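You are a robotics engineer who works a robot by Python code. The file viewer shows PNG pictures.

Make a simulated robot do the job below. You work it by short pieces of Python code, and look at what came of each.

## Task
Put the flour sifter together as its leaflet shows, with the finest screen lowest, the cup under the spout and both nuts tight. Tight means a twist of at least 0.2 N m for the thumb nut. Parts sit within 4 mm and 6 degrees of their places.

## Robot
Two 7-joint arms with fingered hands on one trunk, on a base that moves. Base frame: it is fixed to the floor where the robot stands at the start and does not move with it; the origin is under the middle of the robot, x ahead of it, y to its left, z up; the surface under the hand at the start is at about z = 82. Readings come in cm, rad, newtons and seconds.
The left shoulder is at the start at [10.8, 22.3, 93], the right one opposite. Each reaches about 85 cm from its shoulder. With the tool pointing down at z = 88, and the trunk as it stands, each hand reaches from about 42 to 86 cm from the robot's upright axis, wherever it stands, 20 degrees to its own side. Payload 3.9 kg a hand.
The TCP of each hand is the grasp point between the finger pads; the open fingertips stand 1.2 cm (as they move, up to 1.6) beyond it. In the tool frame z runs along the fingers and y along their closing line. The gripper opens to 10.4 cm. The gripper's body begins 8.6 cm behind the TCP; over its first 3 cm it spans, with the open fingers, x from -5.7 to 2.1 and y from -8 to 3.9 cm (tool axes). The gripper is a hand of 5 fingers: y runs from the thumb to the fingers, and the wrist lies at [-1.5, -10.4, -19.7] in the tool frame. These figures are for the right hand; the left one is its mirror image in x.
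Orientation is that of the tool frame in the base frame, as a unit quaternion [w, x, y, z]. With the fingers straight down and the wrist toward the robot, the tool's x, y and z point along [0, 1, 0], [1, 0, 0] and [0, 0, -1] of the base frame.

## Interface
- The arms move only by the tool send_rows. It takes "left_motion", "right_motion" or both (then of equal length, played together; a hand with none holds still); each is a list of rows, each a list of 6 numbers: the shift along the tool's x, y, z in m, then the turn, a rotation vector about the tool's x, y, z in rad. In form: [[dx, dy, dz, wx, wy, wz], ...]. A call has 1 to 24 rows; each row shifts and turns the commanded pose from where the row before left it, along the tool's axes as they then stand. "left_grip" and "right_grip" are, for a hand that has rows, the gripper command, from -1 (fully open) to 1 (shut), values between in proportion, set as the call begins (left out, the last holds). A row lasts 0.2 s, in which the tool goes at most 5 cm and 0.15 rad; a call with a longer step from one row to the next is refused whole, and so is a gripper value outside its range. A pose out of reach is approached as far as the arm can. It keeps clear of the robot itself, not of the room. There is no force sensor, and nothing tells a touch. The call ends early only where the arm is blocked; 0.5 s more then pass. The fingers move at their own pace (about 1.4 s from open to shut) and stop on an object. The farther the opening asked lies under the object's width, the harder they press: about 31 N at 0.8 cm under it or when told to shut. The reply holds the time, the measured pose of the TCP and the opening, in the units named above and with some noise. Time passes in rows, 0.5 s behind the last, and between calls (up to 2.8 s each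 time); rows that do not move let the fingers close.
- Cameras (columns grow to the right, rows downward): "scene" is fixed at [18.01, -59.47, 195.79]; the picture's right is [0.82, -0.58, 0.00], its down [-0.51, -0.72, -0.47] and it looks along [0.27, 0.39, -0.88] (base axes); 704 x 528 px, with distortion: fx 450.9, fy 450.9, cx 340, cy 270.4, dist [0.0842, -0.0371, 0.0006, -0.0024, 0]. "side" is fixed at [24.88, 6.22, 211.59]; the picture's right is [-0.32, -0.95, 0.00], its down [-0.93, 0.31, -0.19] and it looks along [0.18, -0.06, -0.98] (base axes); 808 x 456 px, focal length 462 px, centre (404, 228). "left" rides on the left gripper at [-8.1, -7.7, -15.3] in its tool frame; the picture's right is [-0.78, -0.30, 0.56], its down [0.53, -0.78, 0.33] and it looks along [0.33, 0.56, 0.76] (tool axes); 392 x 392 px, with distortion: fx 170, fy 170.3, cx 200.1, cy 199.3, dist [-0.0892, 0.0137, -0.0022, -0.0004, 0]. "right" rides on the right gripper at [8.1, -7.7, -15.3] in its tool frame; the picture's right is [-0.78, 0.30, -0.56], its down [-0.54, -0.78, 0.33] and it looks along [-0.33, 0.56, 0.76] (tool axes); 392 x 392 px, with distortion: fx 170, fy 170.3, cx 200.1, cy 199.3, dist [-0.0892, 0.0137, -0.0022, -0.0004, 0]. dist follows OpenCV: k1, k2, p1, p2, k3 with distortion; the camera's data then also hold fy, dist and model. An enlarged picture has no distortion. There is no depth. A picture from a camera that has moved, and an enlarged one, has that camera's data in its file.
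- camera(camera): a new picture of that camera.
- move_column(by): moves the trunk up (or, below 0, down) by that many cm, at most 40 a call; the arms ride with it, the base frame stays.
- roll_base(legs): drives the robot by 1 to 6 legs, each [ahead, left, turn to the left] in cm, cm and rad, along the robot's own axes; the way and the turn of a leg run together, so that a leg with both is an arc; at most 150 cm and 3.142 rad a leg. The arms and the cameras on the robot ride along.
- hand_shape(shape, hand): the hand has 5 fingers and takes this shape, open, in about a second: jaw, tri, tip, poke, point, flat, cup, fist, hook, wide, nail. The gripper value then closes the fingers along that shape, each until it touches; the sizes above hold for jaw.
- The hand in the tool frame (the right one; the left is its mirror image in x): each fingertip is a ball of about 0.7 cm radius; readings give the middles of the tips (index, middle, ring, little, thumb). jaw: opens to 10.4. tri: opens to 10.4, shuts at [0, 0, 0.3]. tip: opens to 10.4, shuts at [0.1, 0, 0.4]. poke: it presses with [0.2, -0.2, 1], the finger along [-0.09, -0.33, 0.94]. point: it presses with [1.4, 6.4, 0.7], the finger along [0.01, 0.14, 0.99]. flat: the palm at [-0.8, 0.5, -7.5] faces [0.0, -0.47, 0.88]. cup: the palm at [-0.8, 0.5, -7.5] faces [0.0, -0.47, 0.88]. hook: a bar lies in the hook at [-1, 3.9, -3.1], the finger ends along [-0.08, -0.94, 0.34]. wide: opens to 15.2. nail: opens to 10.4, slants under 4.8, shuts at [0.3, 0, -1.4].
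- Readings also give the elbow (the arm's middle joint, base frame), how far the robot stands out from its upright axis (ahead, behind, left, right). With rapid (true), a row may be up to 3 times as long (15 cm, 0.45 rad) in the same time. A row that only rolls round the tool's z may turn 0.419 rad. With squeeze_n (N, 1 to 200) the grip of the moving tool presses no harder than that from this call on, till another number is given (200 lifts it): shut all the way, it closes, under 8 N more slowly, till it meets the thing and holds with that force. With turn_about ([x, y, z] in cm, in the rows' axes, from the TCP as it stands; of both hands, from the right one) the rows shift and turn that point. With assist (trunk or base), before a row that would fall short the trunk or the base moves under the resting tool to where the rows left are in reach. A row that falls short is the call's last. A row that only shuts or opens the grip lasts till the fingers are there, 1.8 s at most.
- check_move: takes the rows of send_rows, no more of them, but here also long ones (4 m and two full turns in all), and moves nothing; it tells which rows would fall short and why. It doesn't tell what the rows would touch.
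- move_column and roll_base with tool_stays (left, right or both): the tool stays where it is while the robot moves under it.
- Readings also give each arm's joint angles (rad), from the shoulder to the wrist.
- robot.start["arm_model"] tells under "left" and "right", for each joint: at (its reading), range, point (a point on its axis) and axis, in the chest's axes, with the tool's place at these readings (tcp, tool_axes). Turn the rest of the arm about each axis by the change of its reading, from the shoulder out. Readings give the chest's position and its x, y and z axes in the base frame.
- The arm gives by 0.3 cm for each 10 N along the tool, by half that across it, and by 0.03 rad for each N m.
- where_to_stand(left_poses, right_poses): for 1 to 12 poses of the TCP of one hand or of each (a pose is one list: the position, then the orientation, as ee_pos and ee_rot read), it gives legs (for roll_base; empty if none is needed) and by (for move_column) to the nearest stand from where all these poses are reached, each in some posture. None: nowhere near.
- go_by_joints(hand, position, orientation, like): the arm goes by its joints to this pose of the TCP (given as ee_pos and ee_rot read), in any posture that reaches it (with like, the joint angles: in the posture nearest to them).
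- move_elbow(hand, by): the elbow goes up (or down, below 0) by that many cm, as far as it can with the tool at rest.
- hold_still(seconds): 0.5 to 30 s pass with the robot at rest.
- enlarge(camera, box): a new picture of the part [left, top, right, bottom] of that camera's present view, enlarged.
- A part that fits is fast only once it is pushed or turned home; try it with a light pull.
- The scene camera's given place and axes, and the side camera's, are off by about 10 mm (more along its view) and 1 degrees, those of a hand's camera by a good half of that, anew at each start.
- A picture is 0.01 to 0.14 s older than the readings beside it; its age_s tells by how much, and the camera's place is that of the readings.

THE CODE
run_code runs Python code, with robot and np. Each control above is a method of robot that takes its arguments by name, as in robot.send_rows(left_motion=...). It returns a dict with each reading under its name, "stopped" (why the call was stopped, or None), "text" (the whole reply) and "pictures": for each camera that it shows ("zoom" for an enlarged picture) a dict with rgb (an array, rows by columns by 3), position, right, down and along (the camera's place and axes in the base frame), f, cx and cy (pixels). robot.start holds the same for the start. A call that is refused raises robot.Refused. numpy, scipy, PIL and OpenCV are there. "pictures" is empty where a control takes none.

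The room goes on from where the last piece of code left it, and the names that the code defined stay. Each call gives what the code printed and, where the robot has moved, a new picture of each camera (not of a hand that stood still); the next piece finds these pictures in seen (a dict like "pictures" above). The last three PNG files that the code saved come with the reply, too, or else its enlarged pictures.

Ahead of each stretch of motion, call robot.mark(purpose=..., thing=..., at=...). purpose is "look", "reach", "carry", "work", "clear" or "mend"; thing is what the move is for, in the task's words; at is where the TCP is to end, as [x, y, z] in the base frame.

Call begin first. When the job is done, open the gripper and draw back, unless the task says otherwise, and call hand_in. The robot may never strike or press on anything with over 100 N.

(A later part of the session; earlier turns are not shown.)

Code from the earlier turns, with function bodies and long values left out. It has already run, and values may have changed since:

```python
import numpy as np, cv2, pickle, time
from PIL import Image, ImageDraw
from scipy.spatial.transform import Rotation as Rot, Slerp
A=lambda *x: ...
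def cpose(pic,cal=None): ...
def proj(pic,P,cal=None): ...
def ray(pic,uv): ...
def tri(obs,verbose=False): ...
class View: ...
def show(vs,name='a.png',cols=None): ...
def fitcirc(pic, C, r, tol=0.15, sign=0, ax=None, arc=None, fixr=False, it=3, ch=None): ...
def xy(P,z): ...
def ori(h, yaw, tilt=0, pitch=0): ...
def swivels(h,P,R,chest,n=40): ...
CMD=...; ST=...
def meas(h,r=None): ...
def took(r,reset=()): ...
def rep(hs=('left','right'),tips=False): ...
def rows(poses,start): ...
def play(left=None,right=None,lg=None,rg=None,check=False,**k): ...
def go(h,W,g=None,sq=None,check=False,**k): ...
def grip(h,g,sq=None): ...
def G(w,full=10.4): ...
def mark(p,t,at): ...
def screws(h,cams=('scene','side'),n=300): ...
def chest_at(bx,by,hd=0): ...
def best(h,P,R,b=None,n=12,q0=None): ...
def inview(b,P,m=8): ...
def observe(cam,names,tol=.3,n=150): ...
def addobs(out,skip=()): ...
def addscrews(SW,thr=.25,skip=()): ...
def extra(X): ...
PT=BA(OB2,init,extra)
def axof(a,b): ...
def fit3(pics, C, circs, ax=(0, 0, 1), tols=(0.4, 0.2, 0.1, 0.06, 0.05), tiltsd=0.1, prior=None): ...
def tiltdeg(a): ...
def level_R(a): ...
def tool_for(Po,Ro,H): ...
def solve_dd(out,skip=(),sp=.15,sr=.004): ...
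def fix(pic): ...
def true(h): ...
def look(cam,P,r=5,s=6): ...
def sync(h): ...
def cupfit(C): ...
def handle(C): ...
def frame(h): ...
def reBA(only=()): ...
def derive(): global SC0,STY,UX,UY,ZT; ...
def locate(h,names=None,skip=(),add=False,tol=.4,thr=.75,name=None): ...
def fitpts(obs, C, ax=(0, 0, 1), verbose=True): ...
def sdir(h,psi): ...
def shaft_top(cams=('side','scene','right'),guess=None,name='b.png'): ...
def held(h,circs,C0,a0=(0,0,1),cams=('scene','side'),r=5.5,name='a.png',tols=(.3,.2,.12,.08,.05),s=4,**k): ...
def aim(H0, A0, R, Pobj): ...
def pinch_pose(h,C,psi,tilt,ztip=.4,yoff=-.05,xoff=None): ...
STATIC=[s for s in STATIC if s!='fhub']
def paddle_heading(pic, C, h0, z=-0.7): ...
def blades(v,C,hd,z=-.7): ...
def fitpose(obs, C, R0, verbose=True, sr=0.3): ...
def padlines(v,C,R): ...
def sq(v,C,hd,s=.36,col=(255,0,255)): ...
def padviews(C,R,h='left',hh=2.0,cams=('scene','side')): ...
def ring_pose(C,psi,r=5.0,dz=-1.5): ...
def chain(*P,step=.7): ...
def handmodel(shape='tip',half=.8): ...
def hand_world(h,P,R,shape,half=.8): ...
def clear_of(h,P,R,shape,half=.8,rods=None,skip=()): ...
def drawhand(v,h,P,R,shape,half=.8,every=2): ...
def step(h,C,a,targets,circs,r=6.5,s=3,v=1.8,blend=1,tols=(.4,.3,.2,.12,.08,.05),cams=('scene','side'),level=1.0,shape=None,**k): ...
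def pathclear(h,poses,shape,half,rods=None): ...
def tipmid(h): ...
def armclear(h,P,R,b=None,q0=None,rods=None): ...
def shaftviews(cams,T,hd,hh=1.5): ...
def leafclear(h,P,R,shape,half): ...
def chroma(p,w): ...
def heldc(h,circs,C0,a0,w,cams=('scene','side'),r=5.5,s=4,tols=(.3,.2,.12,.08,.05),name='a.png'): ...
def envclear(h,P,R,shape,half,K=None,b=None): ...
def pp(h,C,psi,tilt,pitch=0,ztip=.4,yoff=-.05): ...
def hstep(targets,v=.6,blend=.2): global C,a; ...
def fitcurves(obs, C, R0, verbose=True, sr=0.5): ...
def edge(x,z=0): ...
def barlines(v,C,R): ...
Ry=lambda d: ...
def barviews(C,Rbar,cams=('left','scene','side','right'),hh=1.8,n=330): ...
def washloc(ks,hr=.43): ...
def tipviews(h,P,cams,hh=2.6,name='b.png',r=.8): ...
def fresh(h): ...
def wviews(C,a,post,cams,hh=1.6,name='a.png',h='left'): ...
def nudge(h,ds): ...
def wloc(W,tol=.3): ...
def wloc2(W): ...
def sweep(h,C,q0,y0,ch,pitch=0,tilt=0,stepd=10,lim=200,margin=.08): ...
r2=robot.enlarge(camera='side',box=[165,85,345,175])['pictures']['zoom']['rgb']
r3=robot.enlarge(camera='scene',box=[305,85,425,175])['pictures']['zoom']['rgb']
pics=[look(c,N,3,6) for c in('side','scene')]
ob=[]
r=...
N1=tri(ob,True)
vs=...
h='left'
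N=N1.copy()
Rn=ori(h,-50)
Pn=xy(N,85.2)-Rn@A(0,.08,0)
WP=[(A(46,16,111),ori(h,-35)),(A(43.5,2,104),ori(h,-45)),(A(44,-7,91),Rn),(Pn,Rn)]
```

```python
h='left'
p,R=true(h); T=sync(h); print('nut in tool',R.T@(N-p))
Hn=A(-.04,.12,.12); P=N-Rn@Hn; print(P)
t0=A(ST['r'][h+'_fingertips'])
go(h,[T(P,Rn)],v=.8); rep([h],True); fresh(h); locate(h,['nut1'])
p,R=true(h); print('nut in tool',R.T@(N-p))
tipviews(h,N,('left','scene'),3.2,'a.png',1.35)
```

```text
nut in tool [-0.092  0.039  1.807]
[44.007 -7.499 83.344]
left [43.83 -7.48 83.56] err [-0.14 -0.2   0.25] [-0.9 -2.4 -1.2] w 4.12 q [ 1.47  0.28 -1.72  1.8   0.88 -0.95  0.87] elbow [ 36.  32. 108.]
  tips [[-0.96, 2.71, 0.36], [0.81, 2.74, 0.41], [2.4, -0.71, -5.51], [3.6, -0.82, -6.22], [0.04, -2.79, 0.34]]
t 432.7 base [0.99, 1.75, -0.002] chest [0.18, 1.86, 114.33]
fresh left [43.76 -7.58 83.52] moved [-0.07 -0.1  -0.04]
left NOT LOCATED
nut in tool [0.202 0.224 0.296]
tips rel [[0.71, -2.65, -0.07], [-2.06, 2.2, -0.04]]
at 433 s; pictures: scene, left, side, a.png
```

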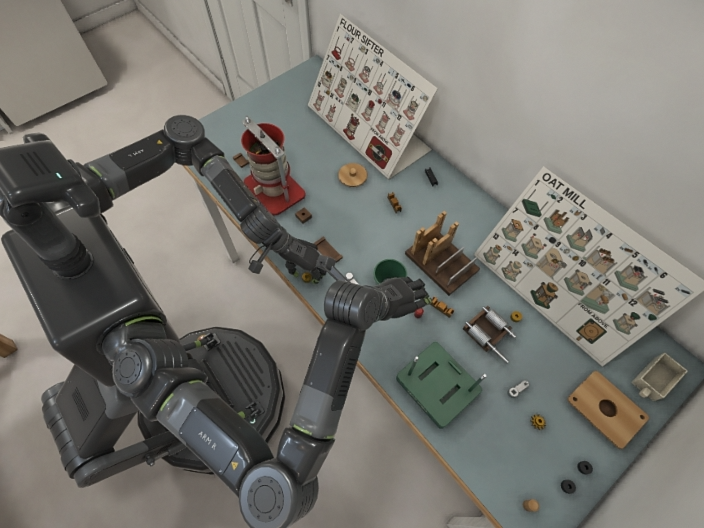

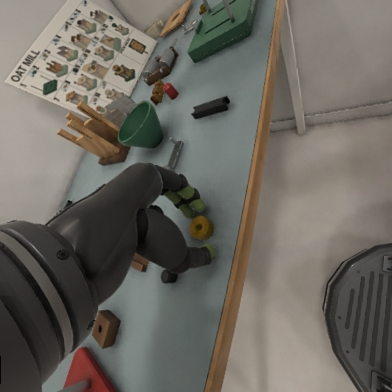

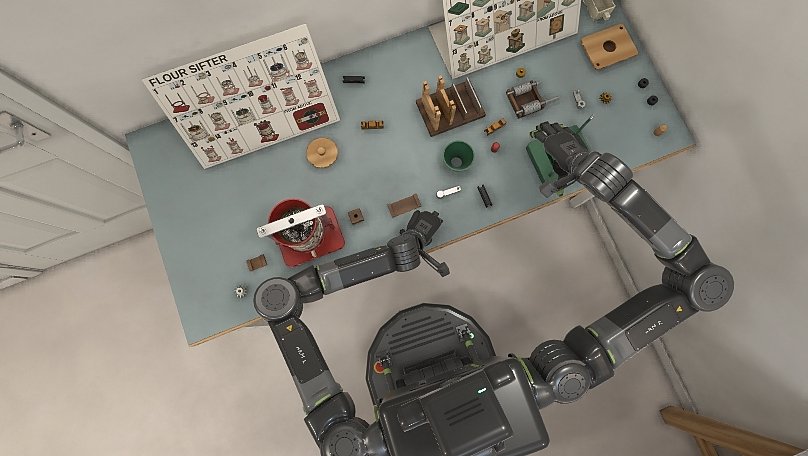

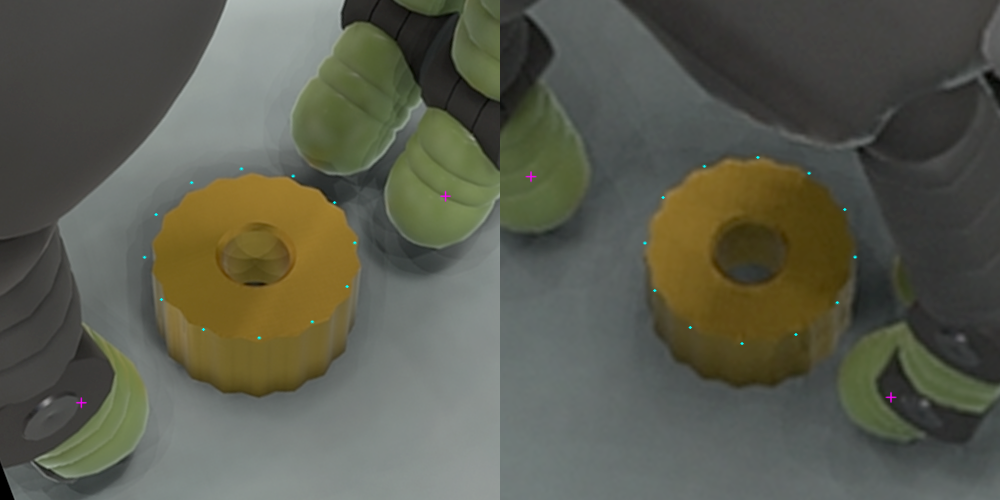

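```python
def nutintool(Cg,h='left',ax=None):
    pic=look(h,Cg,4,6); pic.pop('dd',None); p,R=meas(h); cp=cpose(pic)[0]
    best_=None
    for dx in (-.2,0,.2):
        for dy in (-.2,0,.2):
            c,r,rms,inl=fitcirc(pic,Cg+A(dx,dy,0),.515,.1,ax=ax,arc=None)
            if abs(r-.515)<.025 and (best_ is None or inl>best_[3]): best_=(c,r,rms,inl)
    c,r,rms,inl=best_; c1,r1,rms1,inl1=fitcirc(pic,c,1.319,.06,ax=ax)
    a=R.T@(cp-p); b=R.T@(c-p)
    print('r',round(r,4),round(inl,2),round(r1,4),round(inl1,2),'plane',np.round(b,2),'by hole',np.round(a+(b-a)*.515/r,2),'by rim',np.round(a+(b-a)*1.319/r1,2))
    return pic,c,c1,a,b
pic,c,c1,a,b=nutintool(N)
solve_dd({'nut1':(pic,proj(pic,c),.02)}); p,R=true(h); print(R.T@(N-p))
v=tipviews(h,N,('left','scene'),4,'a.png',1.35)
tp=p+A(ST['r'][h+'_fingertips'])[[0,1,4]]@R.T
for vv in v:
    for t,r in zip(tp,(.7,.7,.82)): vv.circ(t,r,(255,255,0),ax=t-cpose(vv.pic)[0],dots=16)
show(v,'a.png')
```

```text
r 0.5129 0.71 1.3142 0.91 plane [0.1  0.23 0.3 ] by hole [0.13 0.26 0.36] by rim [0.13 0.26 0.35]
left dd [0.04 0.06 0.03] [ 0.6 -0.7  0.5] tcp off [0.05 0.07 0.03] {'nut1': 0.0}
[0.118 0.244 0.329]
tips rel [[0.77, -2.58, -0.04], [-2.01, 2.27, -0.01]]
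at 433 s; pictures: a.png
```

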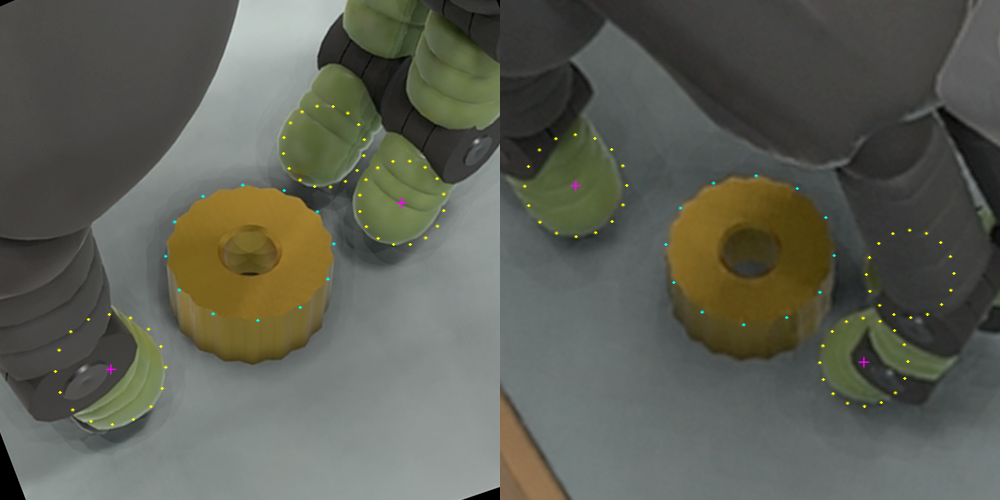

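```python
h='left'
p,R=CMD[h]; dv=R@A(.15,.11,.26)
play(left=[(p+dv*.6,R),(p+dv,R)]); rep([h],True); fresh(h); _=nutintool(N)
```

```text
left [44.11 -7.4  83.33] err [-0.05 -0.13  0.28] [-0.9 -2.4 -1.2] w 4.12 q [ 1.46  0.28 -1.72  1.79  0.88 -0.94  0.86] elbow [ 36.  32. 108.]
  tips [[-0.96, 2.71, 0.36], [0.81, 2.74, 0.41], [2.4, -0.71, -5.51], [3.6, -0.82, -6.22], [0.04, -2.79, 0.34]]
t 433.5 base [0.99, 1.75, -0.002] chest [0.18, 1.86, 114.33]
fresh left [43.97 -7.48 83.13] moved [-0.14 -0.08 -0.2 ]
r 0.5099 0.68 1.3051 0.82 plane [-0.15  0.   -0.09] by hole [-0.07  0.08  0.06] by rim [-0.07  0.09  0.07]
at 433 s; pictures: scene, side, 4185_zoom.png, 4186_zoom.png, 4187_zoom.png
```

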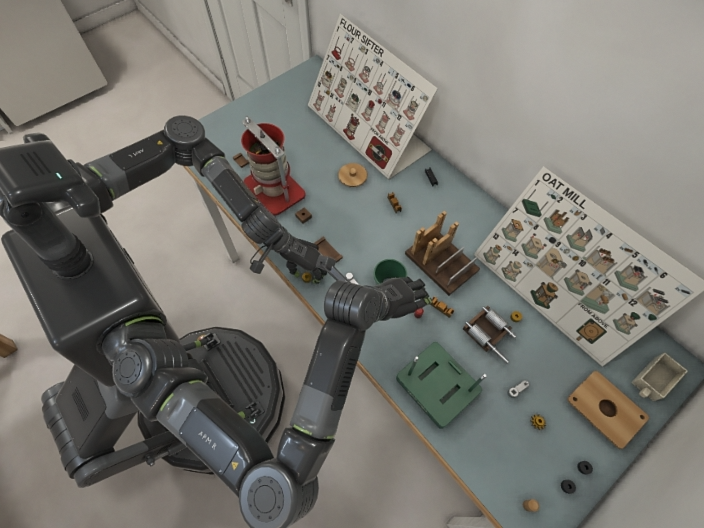

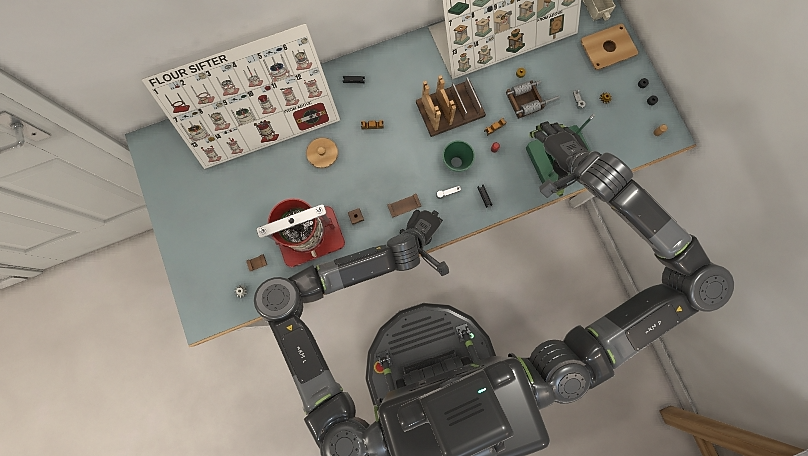

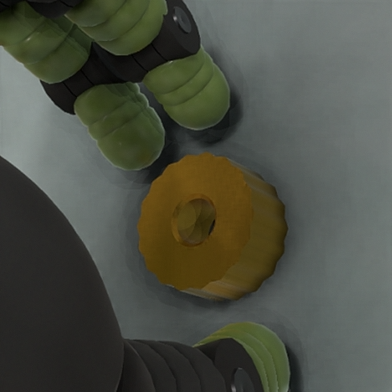

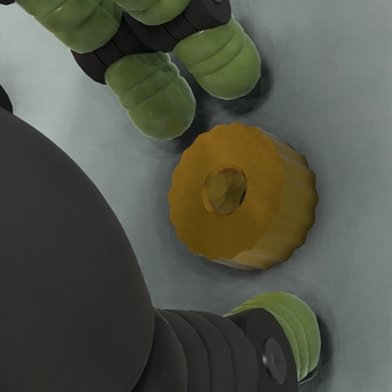

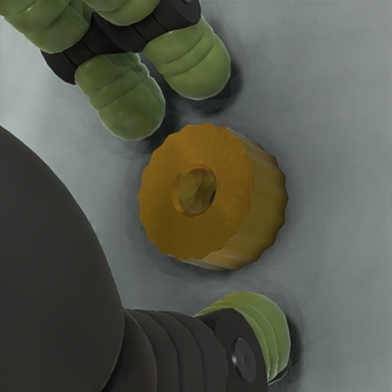

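```python
h='left'
grip(h,1,8); rep([h],True)
p,R=CMD[h]
mark('carry','first thumb nut',PT['postR']+A(0,0,1.4))
play(left=[(p+A(0,0,z),R) for z in (.4,1.2,2.0)]); rep([h],True); fresh(h)
p,R=meas(h); Cg=p+R@A(-.07,.08,.06)
pic=look(h,Cg,4,6); pic.pop('dd',None)
C,a,q=fit3([pic],Cg,[(0,.515),(0,1.319),(-1.28,1.319,'near')],tols=(.15,.1,.06,.05),tiltsd=.1,prior=.3); print(R.T@(C-p),tiltdeg(a),q)
vs=[View(x,C,2.8,600,'cam',1.4).circ(C,1.32,ax=a,dots=18).circ(C,.515,ax=a,dots=8).circ(C-1.28*a,1.32,(255,0,255),ax=a,dots=18) for x in (pic,look('scene',C,4,6))]; show(vs,'a.png')
```

```text
left [44.1  -7.37 83.32] err [-0.06 -0.1   0.27] [-0.9 -2.4 -1.2] w 2.03 q [ 1.46  0.28 -1.72  1.79  0.88 -0.94  0.86] elbow [ 36.  32. 108.]
  tips [[-0.87, 1.69, 0.38], [0.83, 1.62, 0.33], [2.47, -0.69, -5.84], [3.63, -0.82, -6.38], [0.01, -1.81, 0.3]]
t 435.0 base [0.99, 1.75, -0.002] chest [0.18, 1.87, 114.33]
left [44.06 -7.49 85.35] err [-0.1  -0.22  0.3 ] [-0.9 -2.4 -1.2] w 2.0 q [ 1.49  0.29 -1.69  1.81  0.92 -0.97  0.85] elbow [ 36.  32. 109.]
  tips [[-0.9, 1.62, 0.46], [0.83, 1.62, 0.33], [2.52, -0.57, -6.44], [3.56, -0.74, -6.85], [0.01, -1.81, 0.3]]
t 436.0 base [0.99, 1.75, -0.002] chest [0.18, 1.86, 114.33]
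fresh left [44.07 -7.48 85.17] moved [ 0.01  0.01 -0.18]
[-0.057  0.02   0.049] [ 1.34 -0.97] [0.82, 0.74, 0.34]
at 436 s; pictures: scene, left, side, a.png
```

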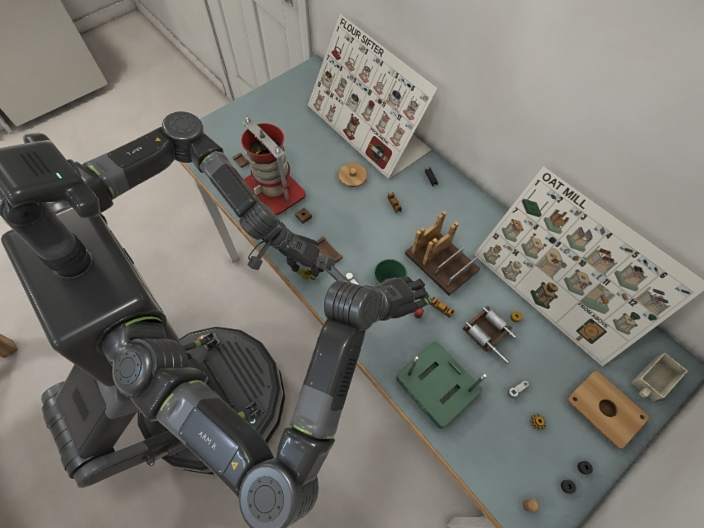

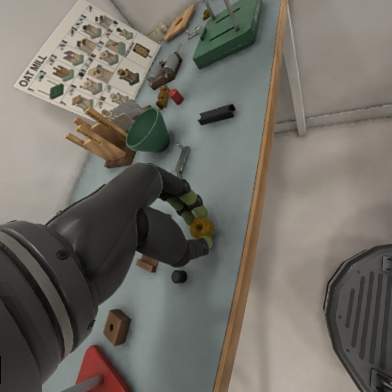

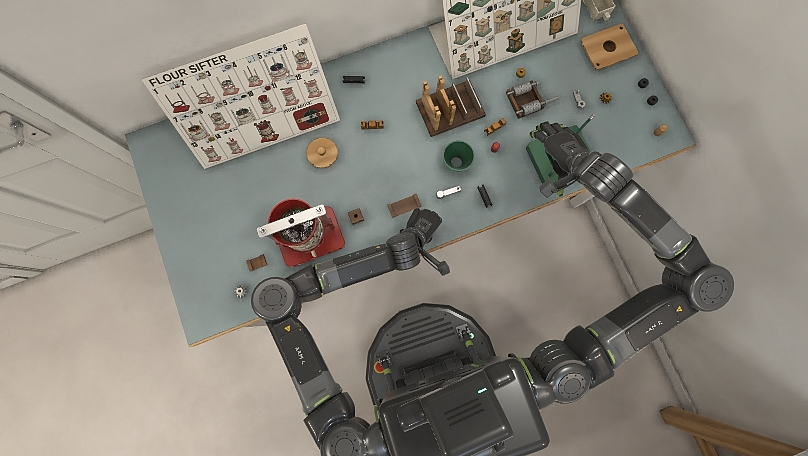

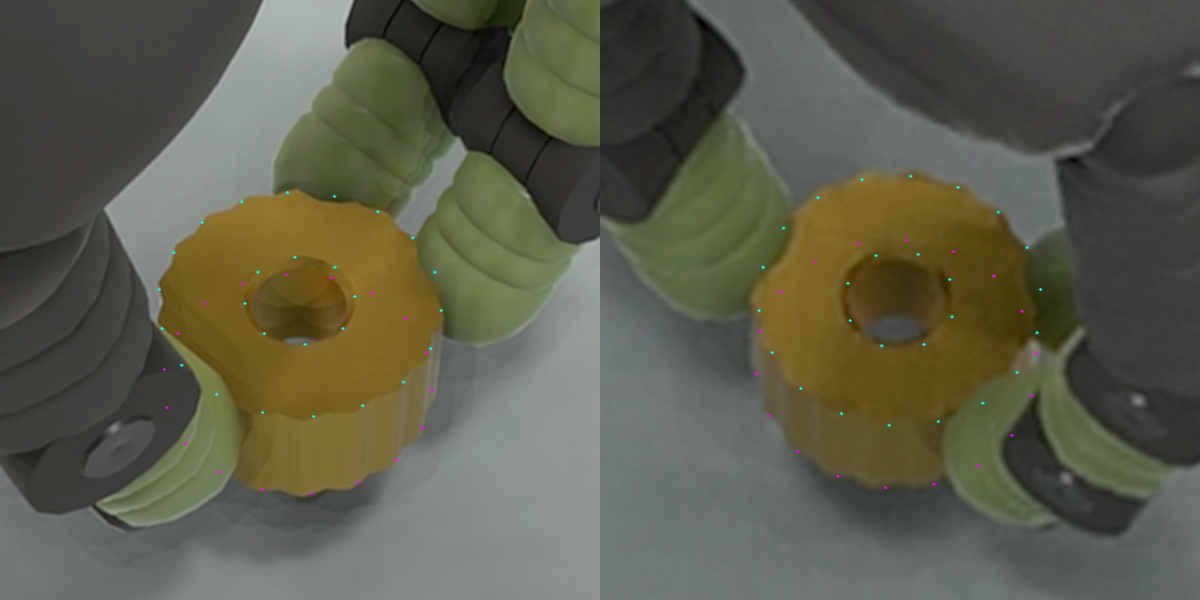

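```python
h='left'; STATIC=[k for k in STATIC if k!='nut1']
H0=A(-.06,.02,.05); S=PT['postR'].copy(); NH=1.28
Rg=ori(h,-25); Pg=S+A(0,0,NH+.6)-Rg@H0
CMD[h]=meas(h); p,R=CMD[h]
WP=[(A(44,-6.5,93),R),(A(46,3,106),ori(h,-40)),(A(51.5,13,111.5),ori(h,-28)),(Pg+A(0,0,1.8),Rg),(Pg,Rg)]
go(h,WP,v=3.6); rep([h],True); fresh(h); locate(h)
p,R=true(h); Cg=p+R@H0
def nutfit(Cg,cams=('left','scene','side'),ax=(0,0,1),S=None,name='a.png',hh=2.4):
    pics=[look(c,Cg-A(0,0,.8),3.6,6) for c in cams]
    C,a,q=fit3(pics,Cg,[(0,.515),(0,1.319),(-NH,1.319,'near')],ax=ax,tols=(.25,.15,.1,.06,.05),tiltsd=.1,prior=.5); print('nut',C,tiltdeg(a),q)
    vs=[View(x,C-A(0,0,.9),hh,600,'cam',1.4).circ(C,1.32,ax=a,dots=18).circ(C,.515,ax=a,dots=8).circ(C-NH*a,1.32,(255,0,255),ax=a,dots=18) for x in pics]
    if S is not None:
        for v in vs: v.circ(S,.3,(255,255,0),dots=8).circ(xy(S,104.62),.8,(255,255,0),dots=12)
        print('bottom - stud',C-NH*a-S)
    show(vs,name); return C,a,vs
C,a,vs=nutfit(Cg,S=S)
```

```text
left [ 54.33  17.6  108.39] err [0.28 0.15 0.1 ] [  1.1  -1.7 -10.1] w 2.0 q [ 1.87  0.8  -1.43  1.74  1.46 -1.28  0.54] elbow [ 28.  47. 120.]
  tips [[-0.9, 1.62, 0.46], [0.83, 1.62, 0.33], [2.45, -0.59, -6.53], [3.67, -0.51, -7.0], [0.01, -1.81, 0.3]]
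t 439.6 base [0.99, 1.75, -0.002] chest [0.23, 1.88, 114.09]
fresh left [ 54.3   17.33 108.19] moved [-0.03 -0.27 -0.2 ]
left dd [-0.02  0.02  0.07] [ 0.9  1.1 -1.2] tcp off [-0.03  0.02  0.06] {'postL': 0.01, 'cap': 0.0}
nut [ 54.278  17.369 108.206] [1.54 0.76] [0.53, 0.37, 0.17, 0.86, 0.49, 0.41, 0.49, 0.41, 0.23]
bottom - stud [ 0.206 -0.034  0.568]
at 440 s; pictures: scene, left, side, a.png
```

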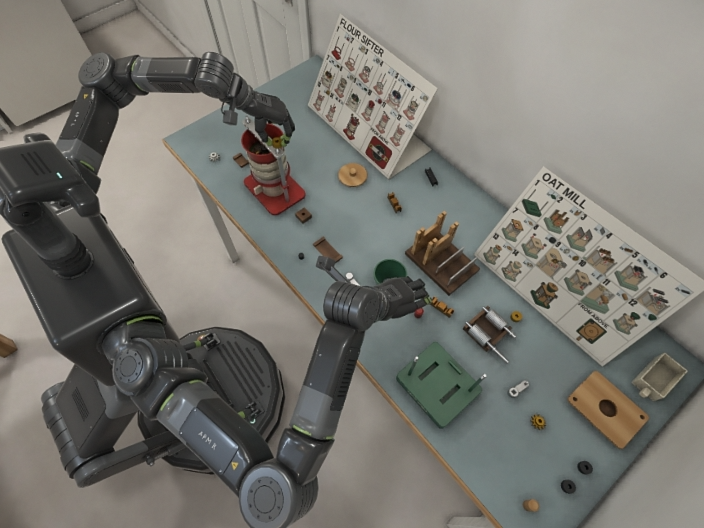

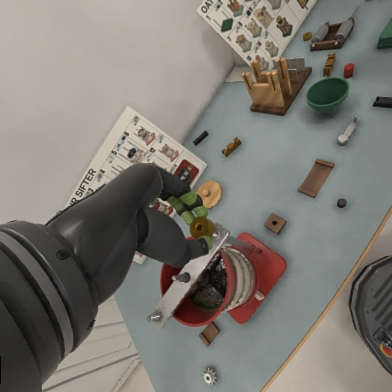

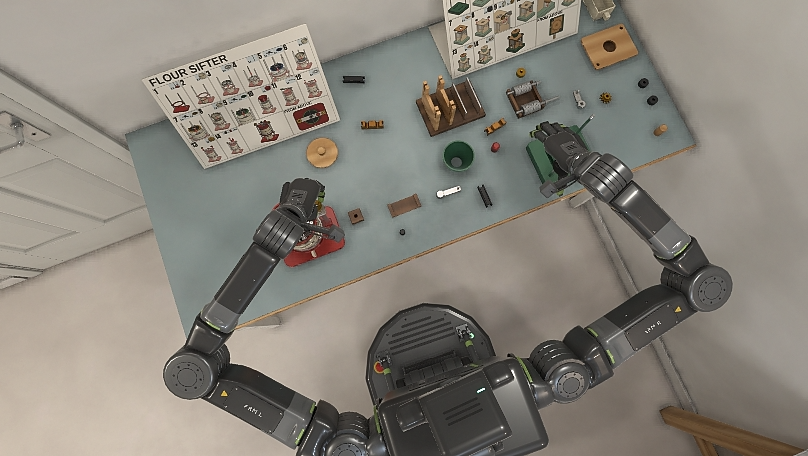

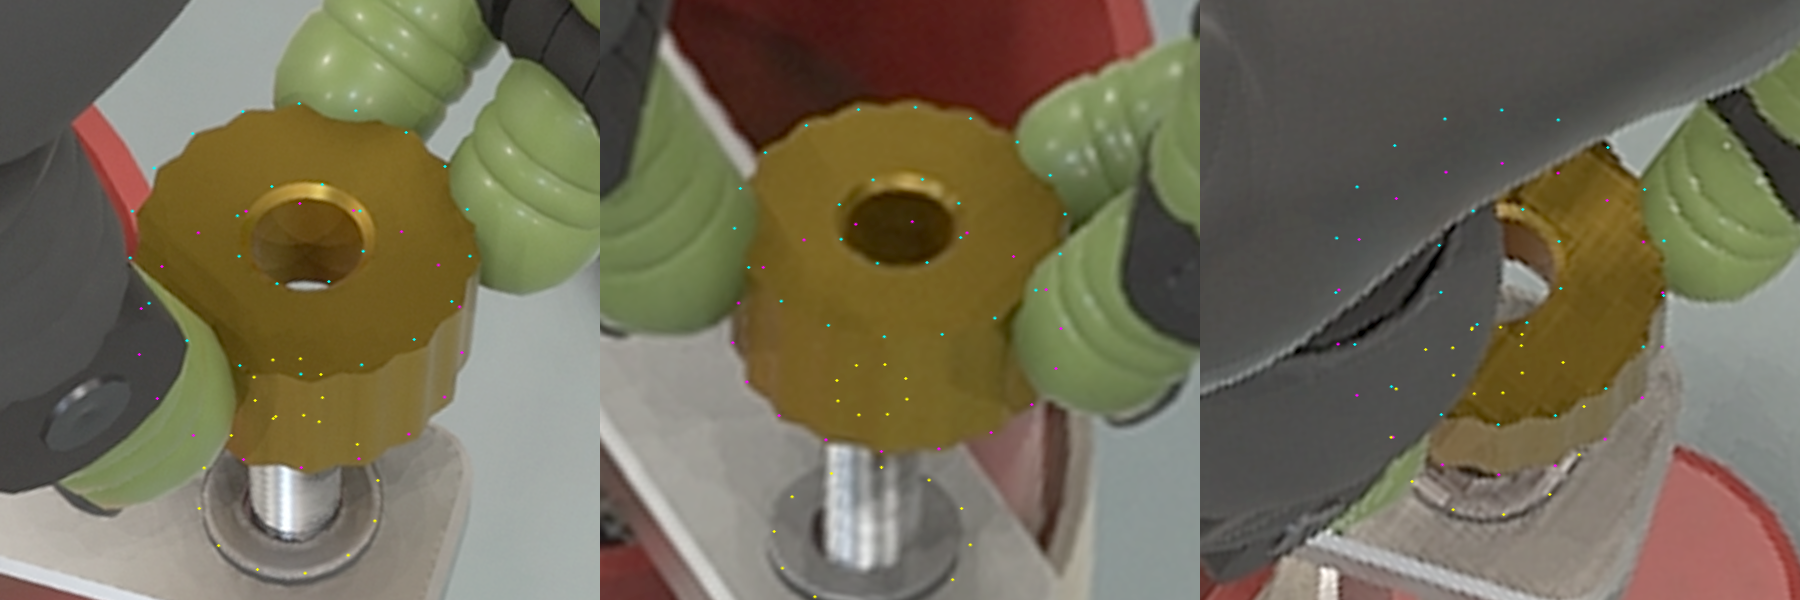

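```python
h='left'
def heldmove(h,C,a,targets,ks=None,lev=1.):
    # moves the held point C (axis a) to the targets, from the commanded pose
    pm,Rm=CMD[h]; p,R=true(h); Hh=R.T@(C-p); M=Rot.from_rotvec(lev*Rot.from_matrix(level_R(a)).as_rotvec()).as_matrix(); R2=M@Rm
    return [(pm+Rm@Hh+(A(t)-C)-R2@Hh,R2) for t in targets],Hh
W,Hh=heldmove(h,C+A(.025,0,0),a,[S+A(0,0,NH+.35),S+A(0,0,NH+.1)]); print(Hh)
play(left=[(.5*(CMD[h][0]+W[0][0]),W[0][1])]+W); rep([h],True); fresh(h); locate(h)
p,R=true(h); C,a,vs=nutfit(p+R@Hh,S=S)
```

```text
[0.025 0.025 0.049]
left [ 54.02  17.6  107.93] err [0.24 0.13 0.11] [ 1.9  3.2 -7.3] w 2.0 q [ 1.86  0.82 -1.45  1.78  1.42 -1.26  0.57] elbow [ 27.  47. 120.]
  tips [[-0.9, 1.62, 0.46], [0.83, 1.62, 0.33], [2.45, -0.59, -6.53], [3.67, -0.51, -7.0], [0.01, -1.81, 0.3]]
t 440.5 base [0.99, 1.75, -0.002] chest [0.18, 2.02, 114.44]
fresh left [ 54.07  17.44 107.77] moved [ 0.05 -0.16 -0.16]
left dd [-0.11  0.02  0.1 ] [-0.1  1.6  0. ] tcp off [-0.13  0.02  0.09] {'postL': 0.0, 'cap': 0.0}
nut [ 53.936  17.438 107.831] [-0.    0.35] [0.67, 0.5, 0.26, 0.79, 0.41, 0.39, 0.26, 0.32, 0.29]
bottom - stud [-0.101  0.044  0.192]
at 440 s; pictures: scene, left, side, a.png
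```

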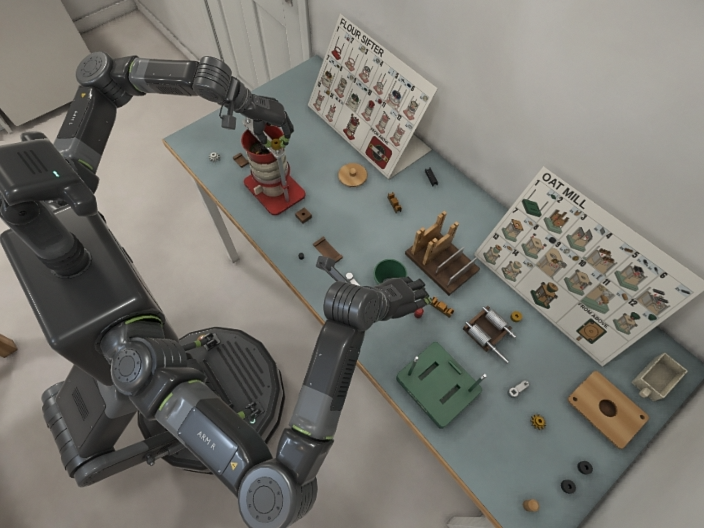

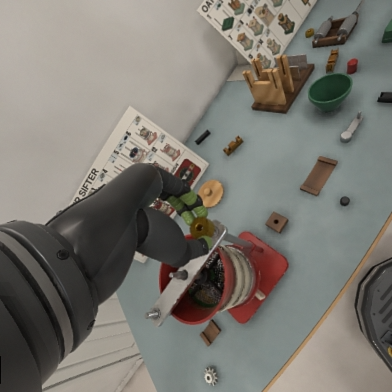

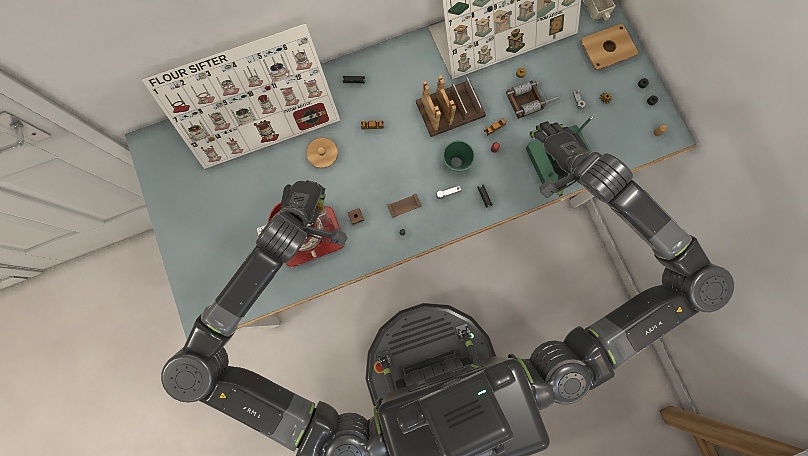

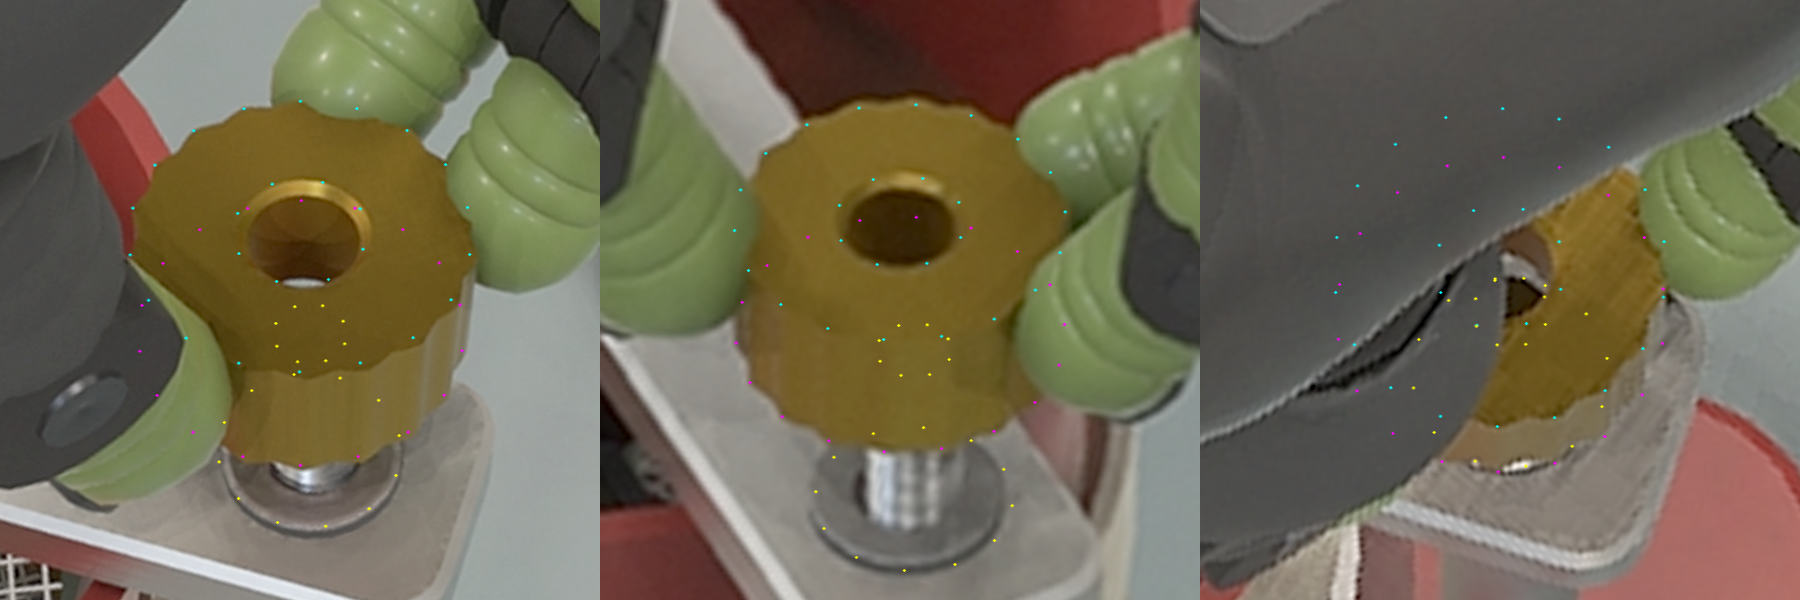

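```python
h='left'
W,Hh=heldmove(h,C,a,[S+A(0,0,NH+z) for z in(.1,-.05,-.22,-.35)],lev=0); print(Hh)
mark('work','first thumb nut',W[-1][0])
play(left=W); rep([h],True); fresh(h); locate(h)
p,R=true(h); C,a,vs=nutfit(p+R@Hh,S=S); print('nut in tool',R.T@(C-p))
```

```text
[-0.017  0.007  0.028]
left [ 54.09  17.38 107.41] err [ 0.21 -0.03  0.13] [ 2.5  6.  -7.2] w 2.0 q [ 1.85  0.82 -1.45  1.78  1.41 -1.25  0.57] elbow [ 27.  47. 119.]
  tips [[-0.9, 1.62, 0.46], [0.83, 1.62, 0.33], [2.45, -0.59, -6.53], [3.67, -0.51, -7.0], [0.01, -1.81, 0.3]]
t 441.6 base [0.99, 1.75, -0.002] chest [0.16, 2.02, 114.45]
fresh left [ 54.08  17.35 107.13] moved [-0.01 -0.03 -0.28]
left dd [-0.05  0.03  0.16] [ 0.7  0.8 -0.4] tcp off [-0.06  0.03  0.16] {'postL': 0.0, 'cap': 0.0}
nut [ 54.015  17.385 107.251] [-0.16  0.12] [0.58, 0.44, 0.2, 0.74, 0.49, 0.4, 0.14, 0.36, 0.23]
bottom - stud [-0.02  -0.004 -0.388]
nut in tool [ 0.    -0.008  0.039]
at 442 s; pictures: scene, left, side, a.png
```

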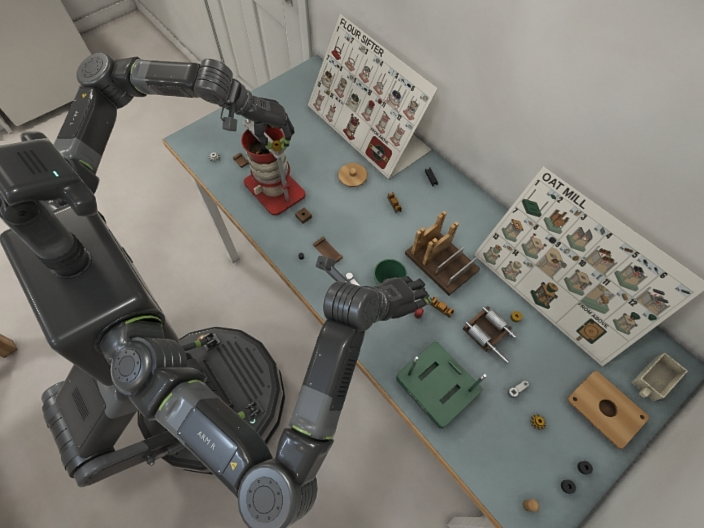

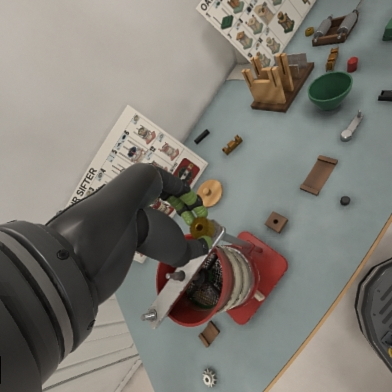

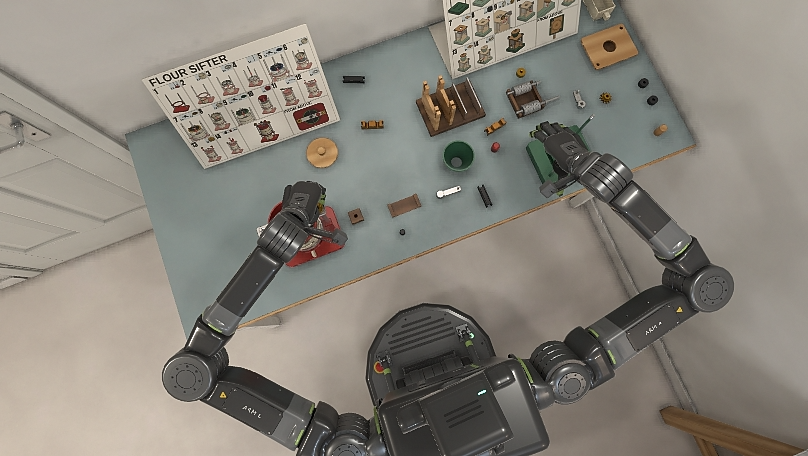

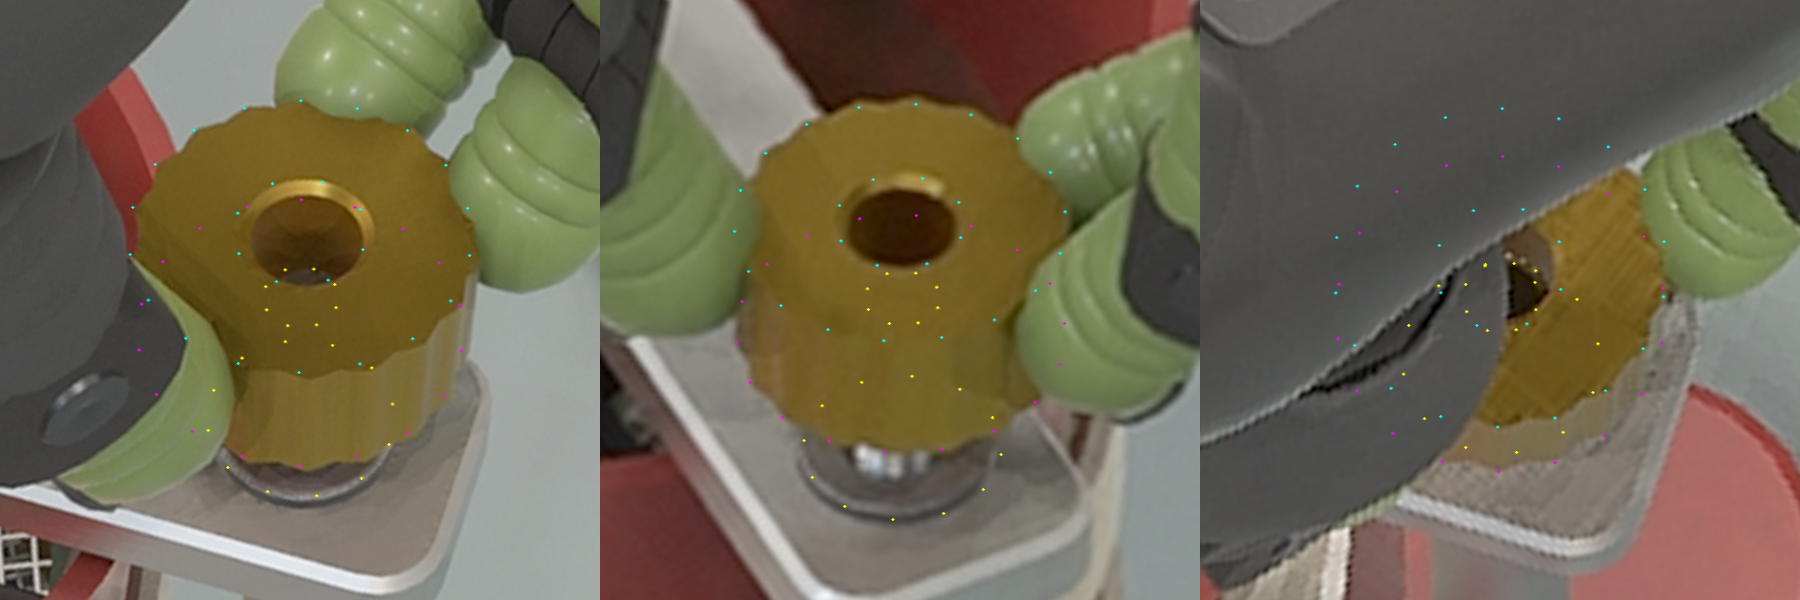

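```python
h='left'
t0=A(ST['r'][h+'_fingertips'])[[0,1,4]]
def nutz(Cg):
    pc=look('scene',Cg,3,6); c,r,rms,inl=fitcirc(pc,Cg,.515,.2)
    p0,d=ray(pc,proj(pc,c)); # height where the ray passes the stud axis
    s=((Cg[:2]-p0[:2])@d[:2])/(d[:2]@d[:2]); X=p0+s*d
    return X,round(r,3),round(inl,2)
z=C[2]
for i in range(4):
    p,R=CMD[h]; play(left=[(p+A(0,0,-.12),R),(p+A(0,0,-.25),R)]); z-=.25
    t1=A(ST['r'][h+'_fingertips'])[[0,1,4]]; X=nutz(xy(S,z)); print(round(z,2),meas(h)[0],np.round(t1-t0,2).tolist(),X)
    if np.abs(t1-t0).max()>.03 or X[0][2]>z+.1: break
fresh(h); locate(h); p,R=true(h); C,a,vs=nutfit(xy(S,X[0][2]),S=S); print('nut in tool',R.T@(C-p))
```

```text
107.0 [ 54.19  17.42 107.09] [[0.0, 0.0, 0.0], [0.0, 0.0, 0.0], [0.0, 0.0, 0.0]] (array([ 54.037,  17.387, 106.919]), np.float64(0.443), 0.97)
106.75 [ 54.07  17.49 106.87] [[0.0, 0.0, 0.0], [0.0, 0.0, 0.0], [0.0, 0.0, 0.0]] (array([ 54.074,  17.37 , 106.679]), np.float64(0.444), 0.84)
106.5 [ 54.09  17.41 106.52] [[0.0, 0.0, 0.0], [0.06, -0.14, 0.1], [0.0, 0.0, 0.0]] (array([ 54.036,  17.387, 106.388]), np.float64(0.302), 0.97)
fresh left [ 54.05  17.35 106.36] moved [-0.04 -0.06 -0.16]
left dd [0.01 0.13 0.21] [-3.2 -0.1 -0.8] tcp off [0.01 0.08 0.19] {'postL': 0.0, 'postR': 0.01, 'cap': 0.0}
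nut [ 54.036  17.378 106.501] [0.8  0.66] [0.81, 0.72, 0.32, 0.84, 0.42, 0.42, 0.12, 0.33, 0.29]
bottom - stud [-0.02  -0.023 -1.138]
nut in tool [-0.054 -0.007  0.056]
at 444 s; pictures: scene, left, side, a.png
```

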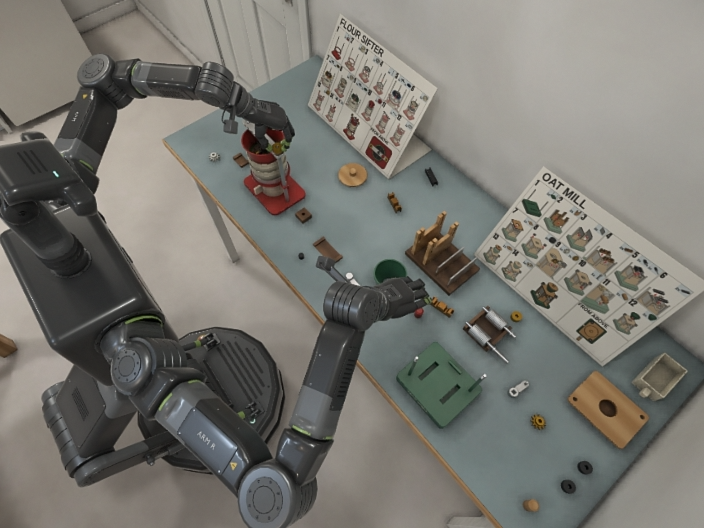

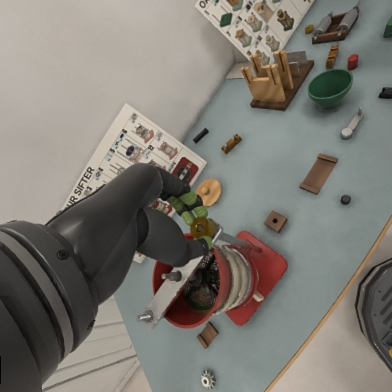

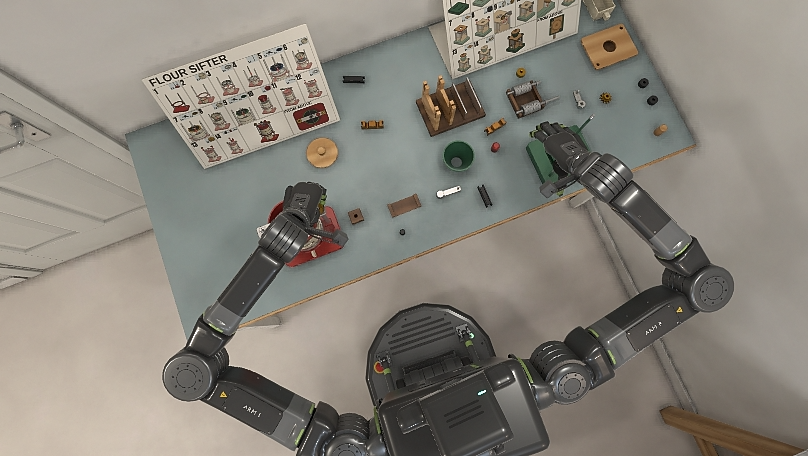

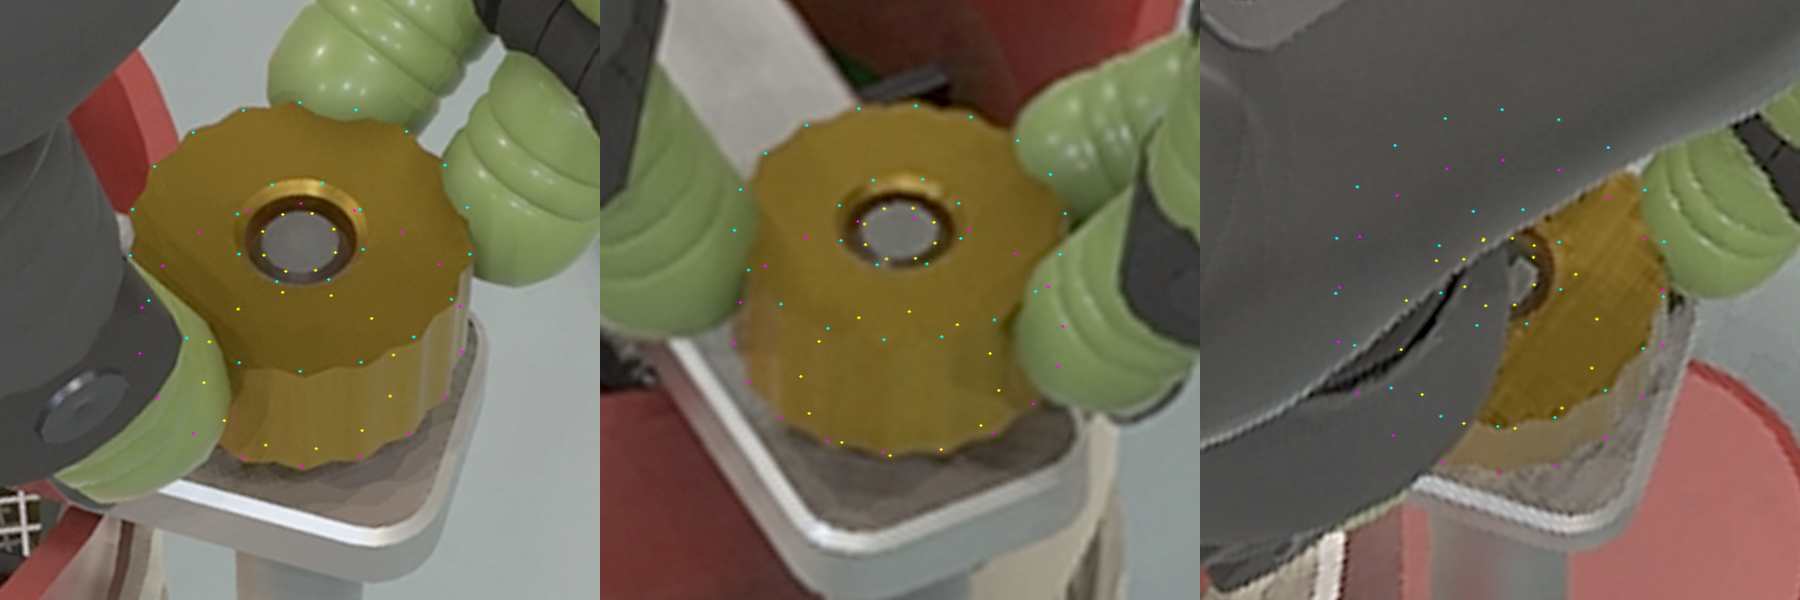

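```python
h='left'
def nutq(zg,cams=('left','scene')):
    pics=[look(c,xy(S,zg-.8),3.6,6) for c in cams]
    C,a,q=fit3(pics,xy(S,zg),[(0,.515),(0,1.319),(-NH,1.319,'near')],tols=(.2,.12,.08,.05),tiltsd=.05,prior=.5)
    return C,a,q
z=C[2]
for i in range(2):
    p,R=CMD[h]; play(left=[(p+A(0,0,-.1),R),(p+A(0,0,-.2),R)]); z-=.2
    t1=A(ST['r'][h+'_fingertips'])[[0,1,4]]
    fresh(h); locate(h); p,R=true(h); C,a,q=nutq(z); print(round(z,2),t1.tolist(),'nut',C,tiltdeg(a),'in tool',R.T@(C-p))
    if C[2]>z+.08: break
C,a,vs=nutfit(C,S=S)
```

```text
fresh left [ 54.07  17.42 106.41] moved [ 0.01 -0.01 -0.08]
left dd [-0.01  0.04  0.08] [-1.3  1.6 -1.5] tcp off [-0.03 -0.    0.06] {'postL': 0.0, 'postR': 0.0, 'cap': 0.0}
106.3 [[-0.9, 1.62, 0.46], [0.89, 1.48, 0.43], [0.01, -1.81, 0.3]] nut [ 54.019  17.377 106.493] [0.76 0.49] in tool [-0.051 -0.    -0.022]
nut [ 54.026  17.384 106.48 ] [0.74 0.72] [0.8, 0.71, 0.3, 0.8, 0.46, 0.42, 0.13, 0.32, 0.31]
bottom - stud [-0.029 -0.018 -1.158]
at 444 s; pictures: scene, side, a.png
```

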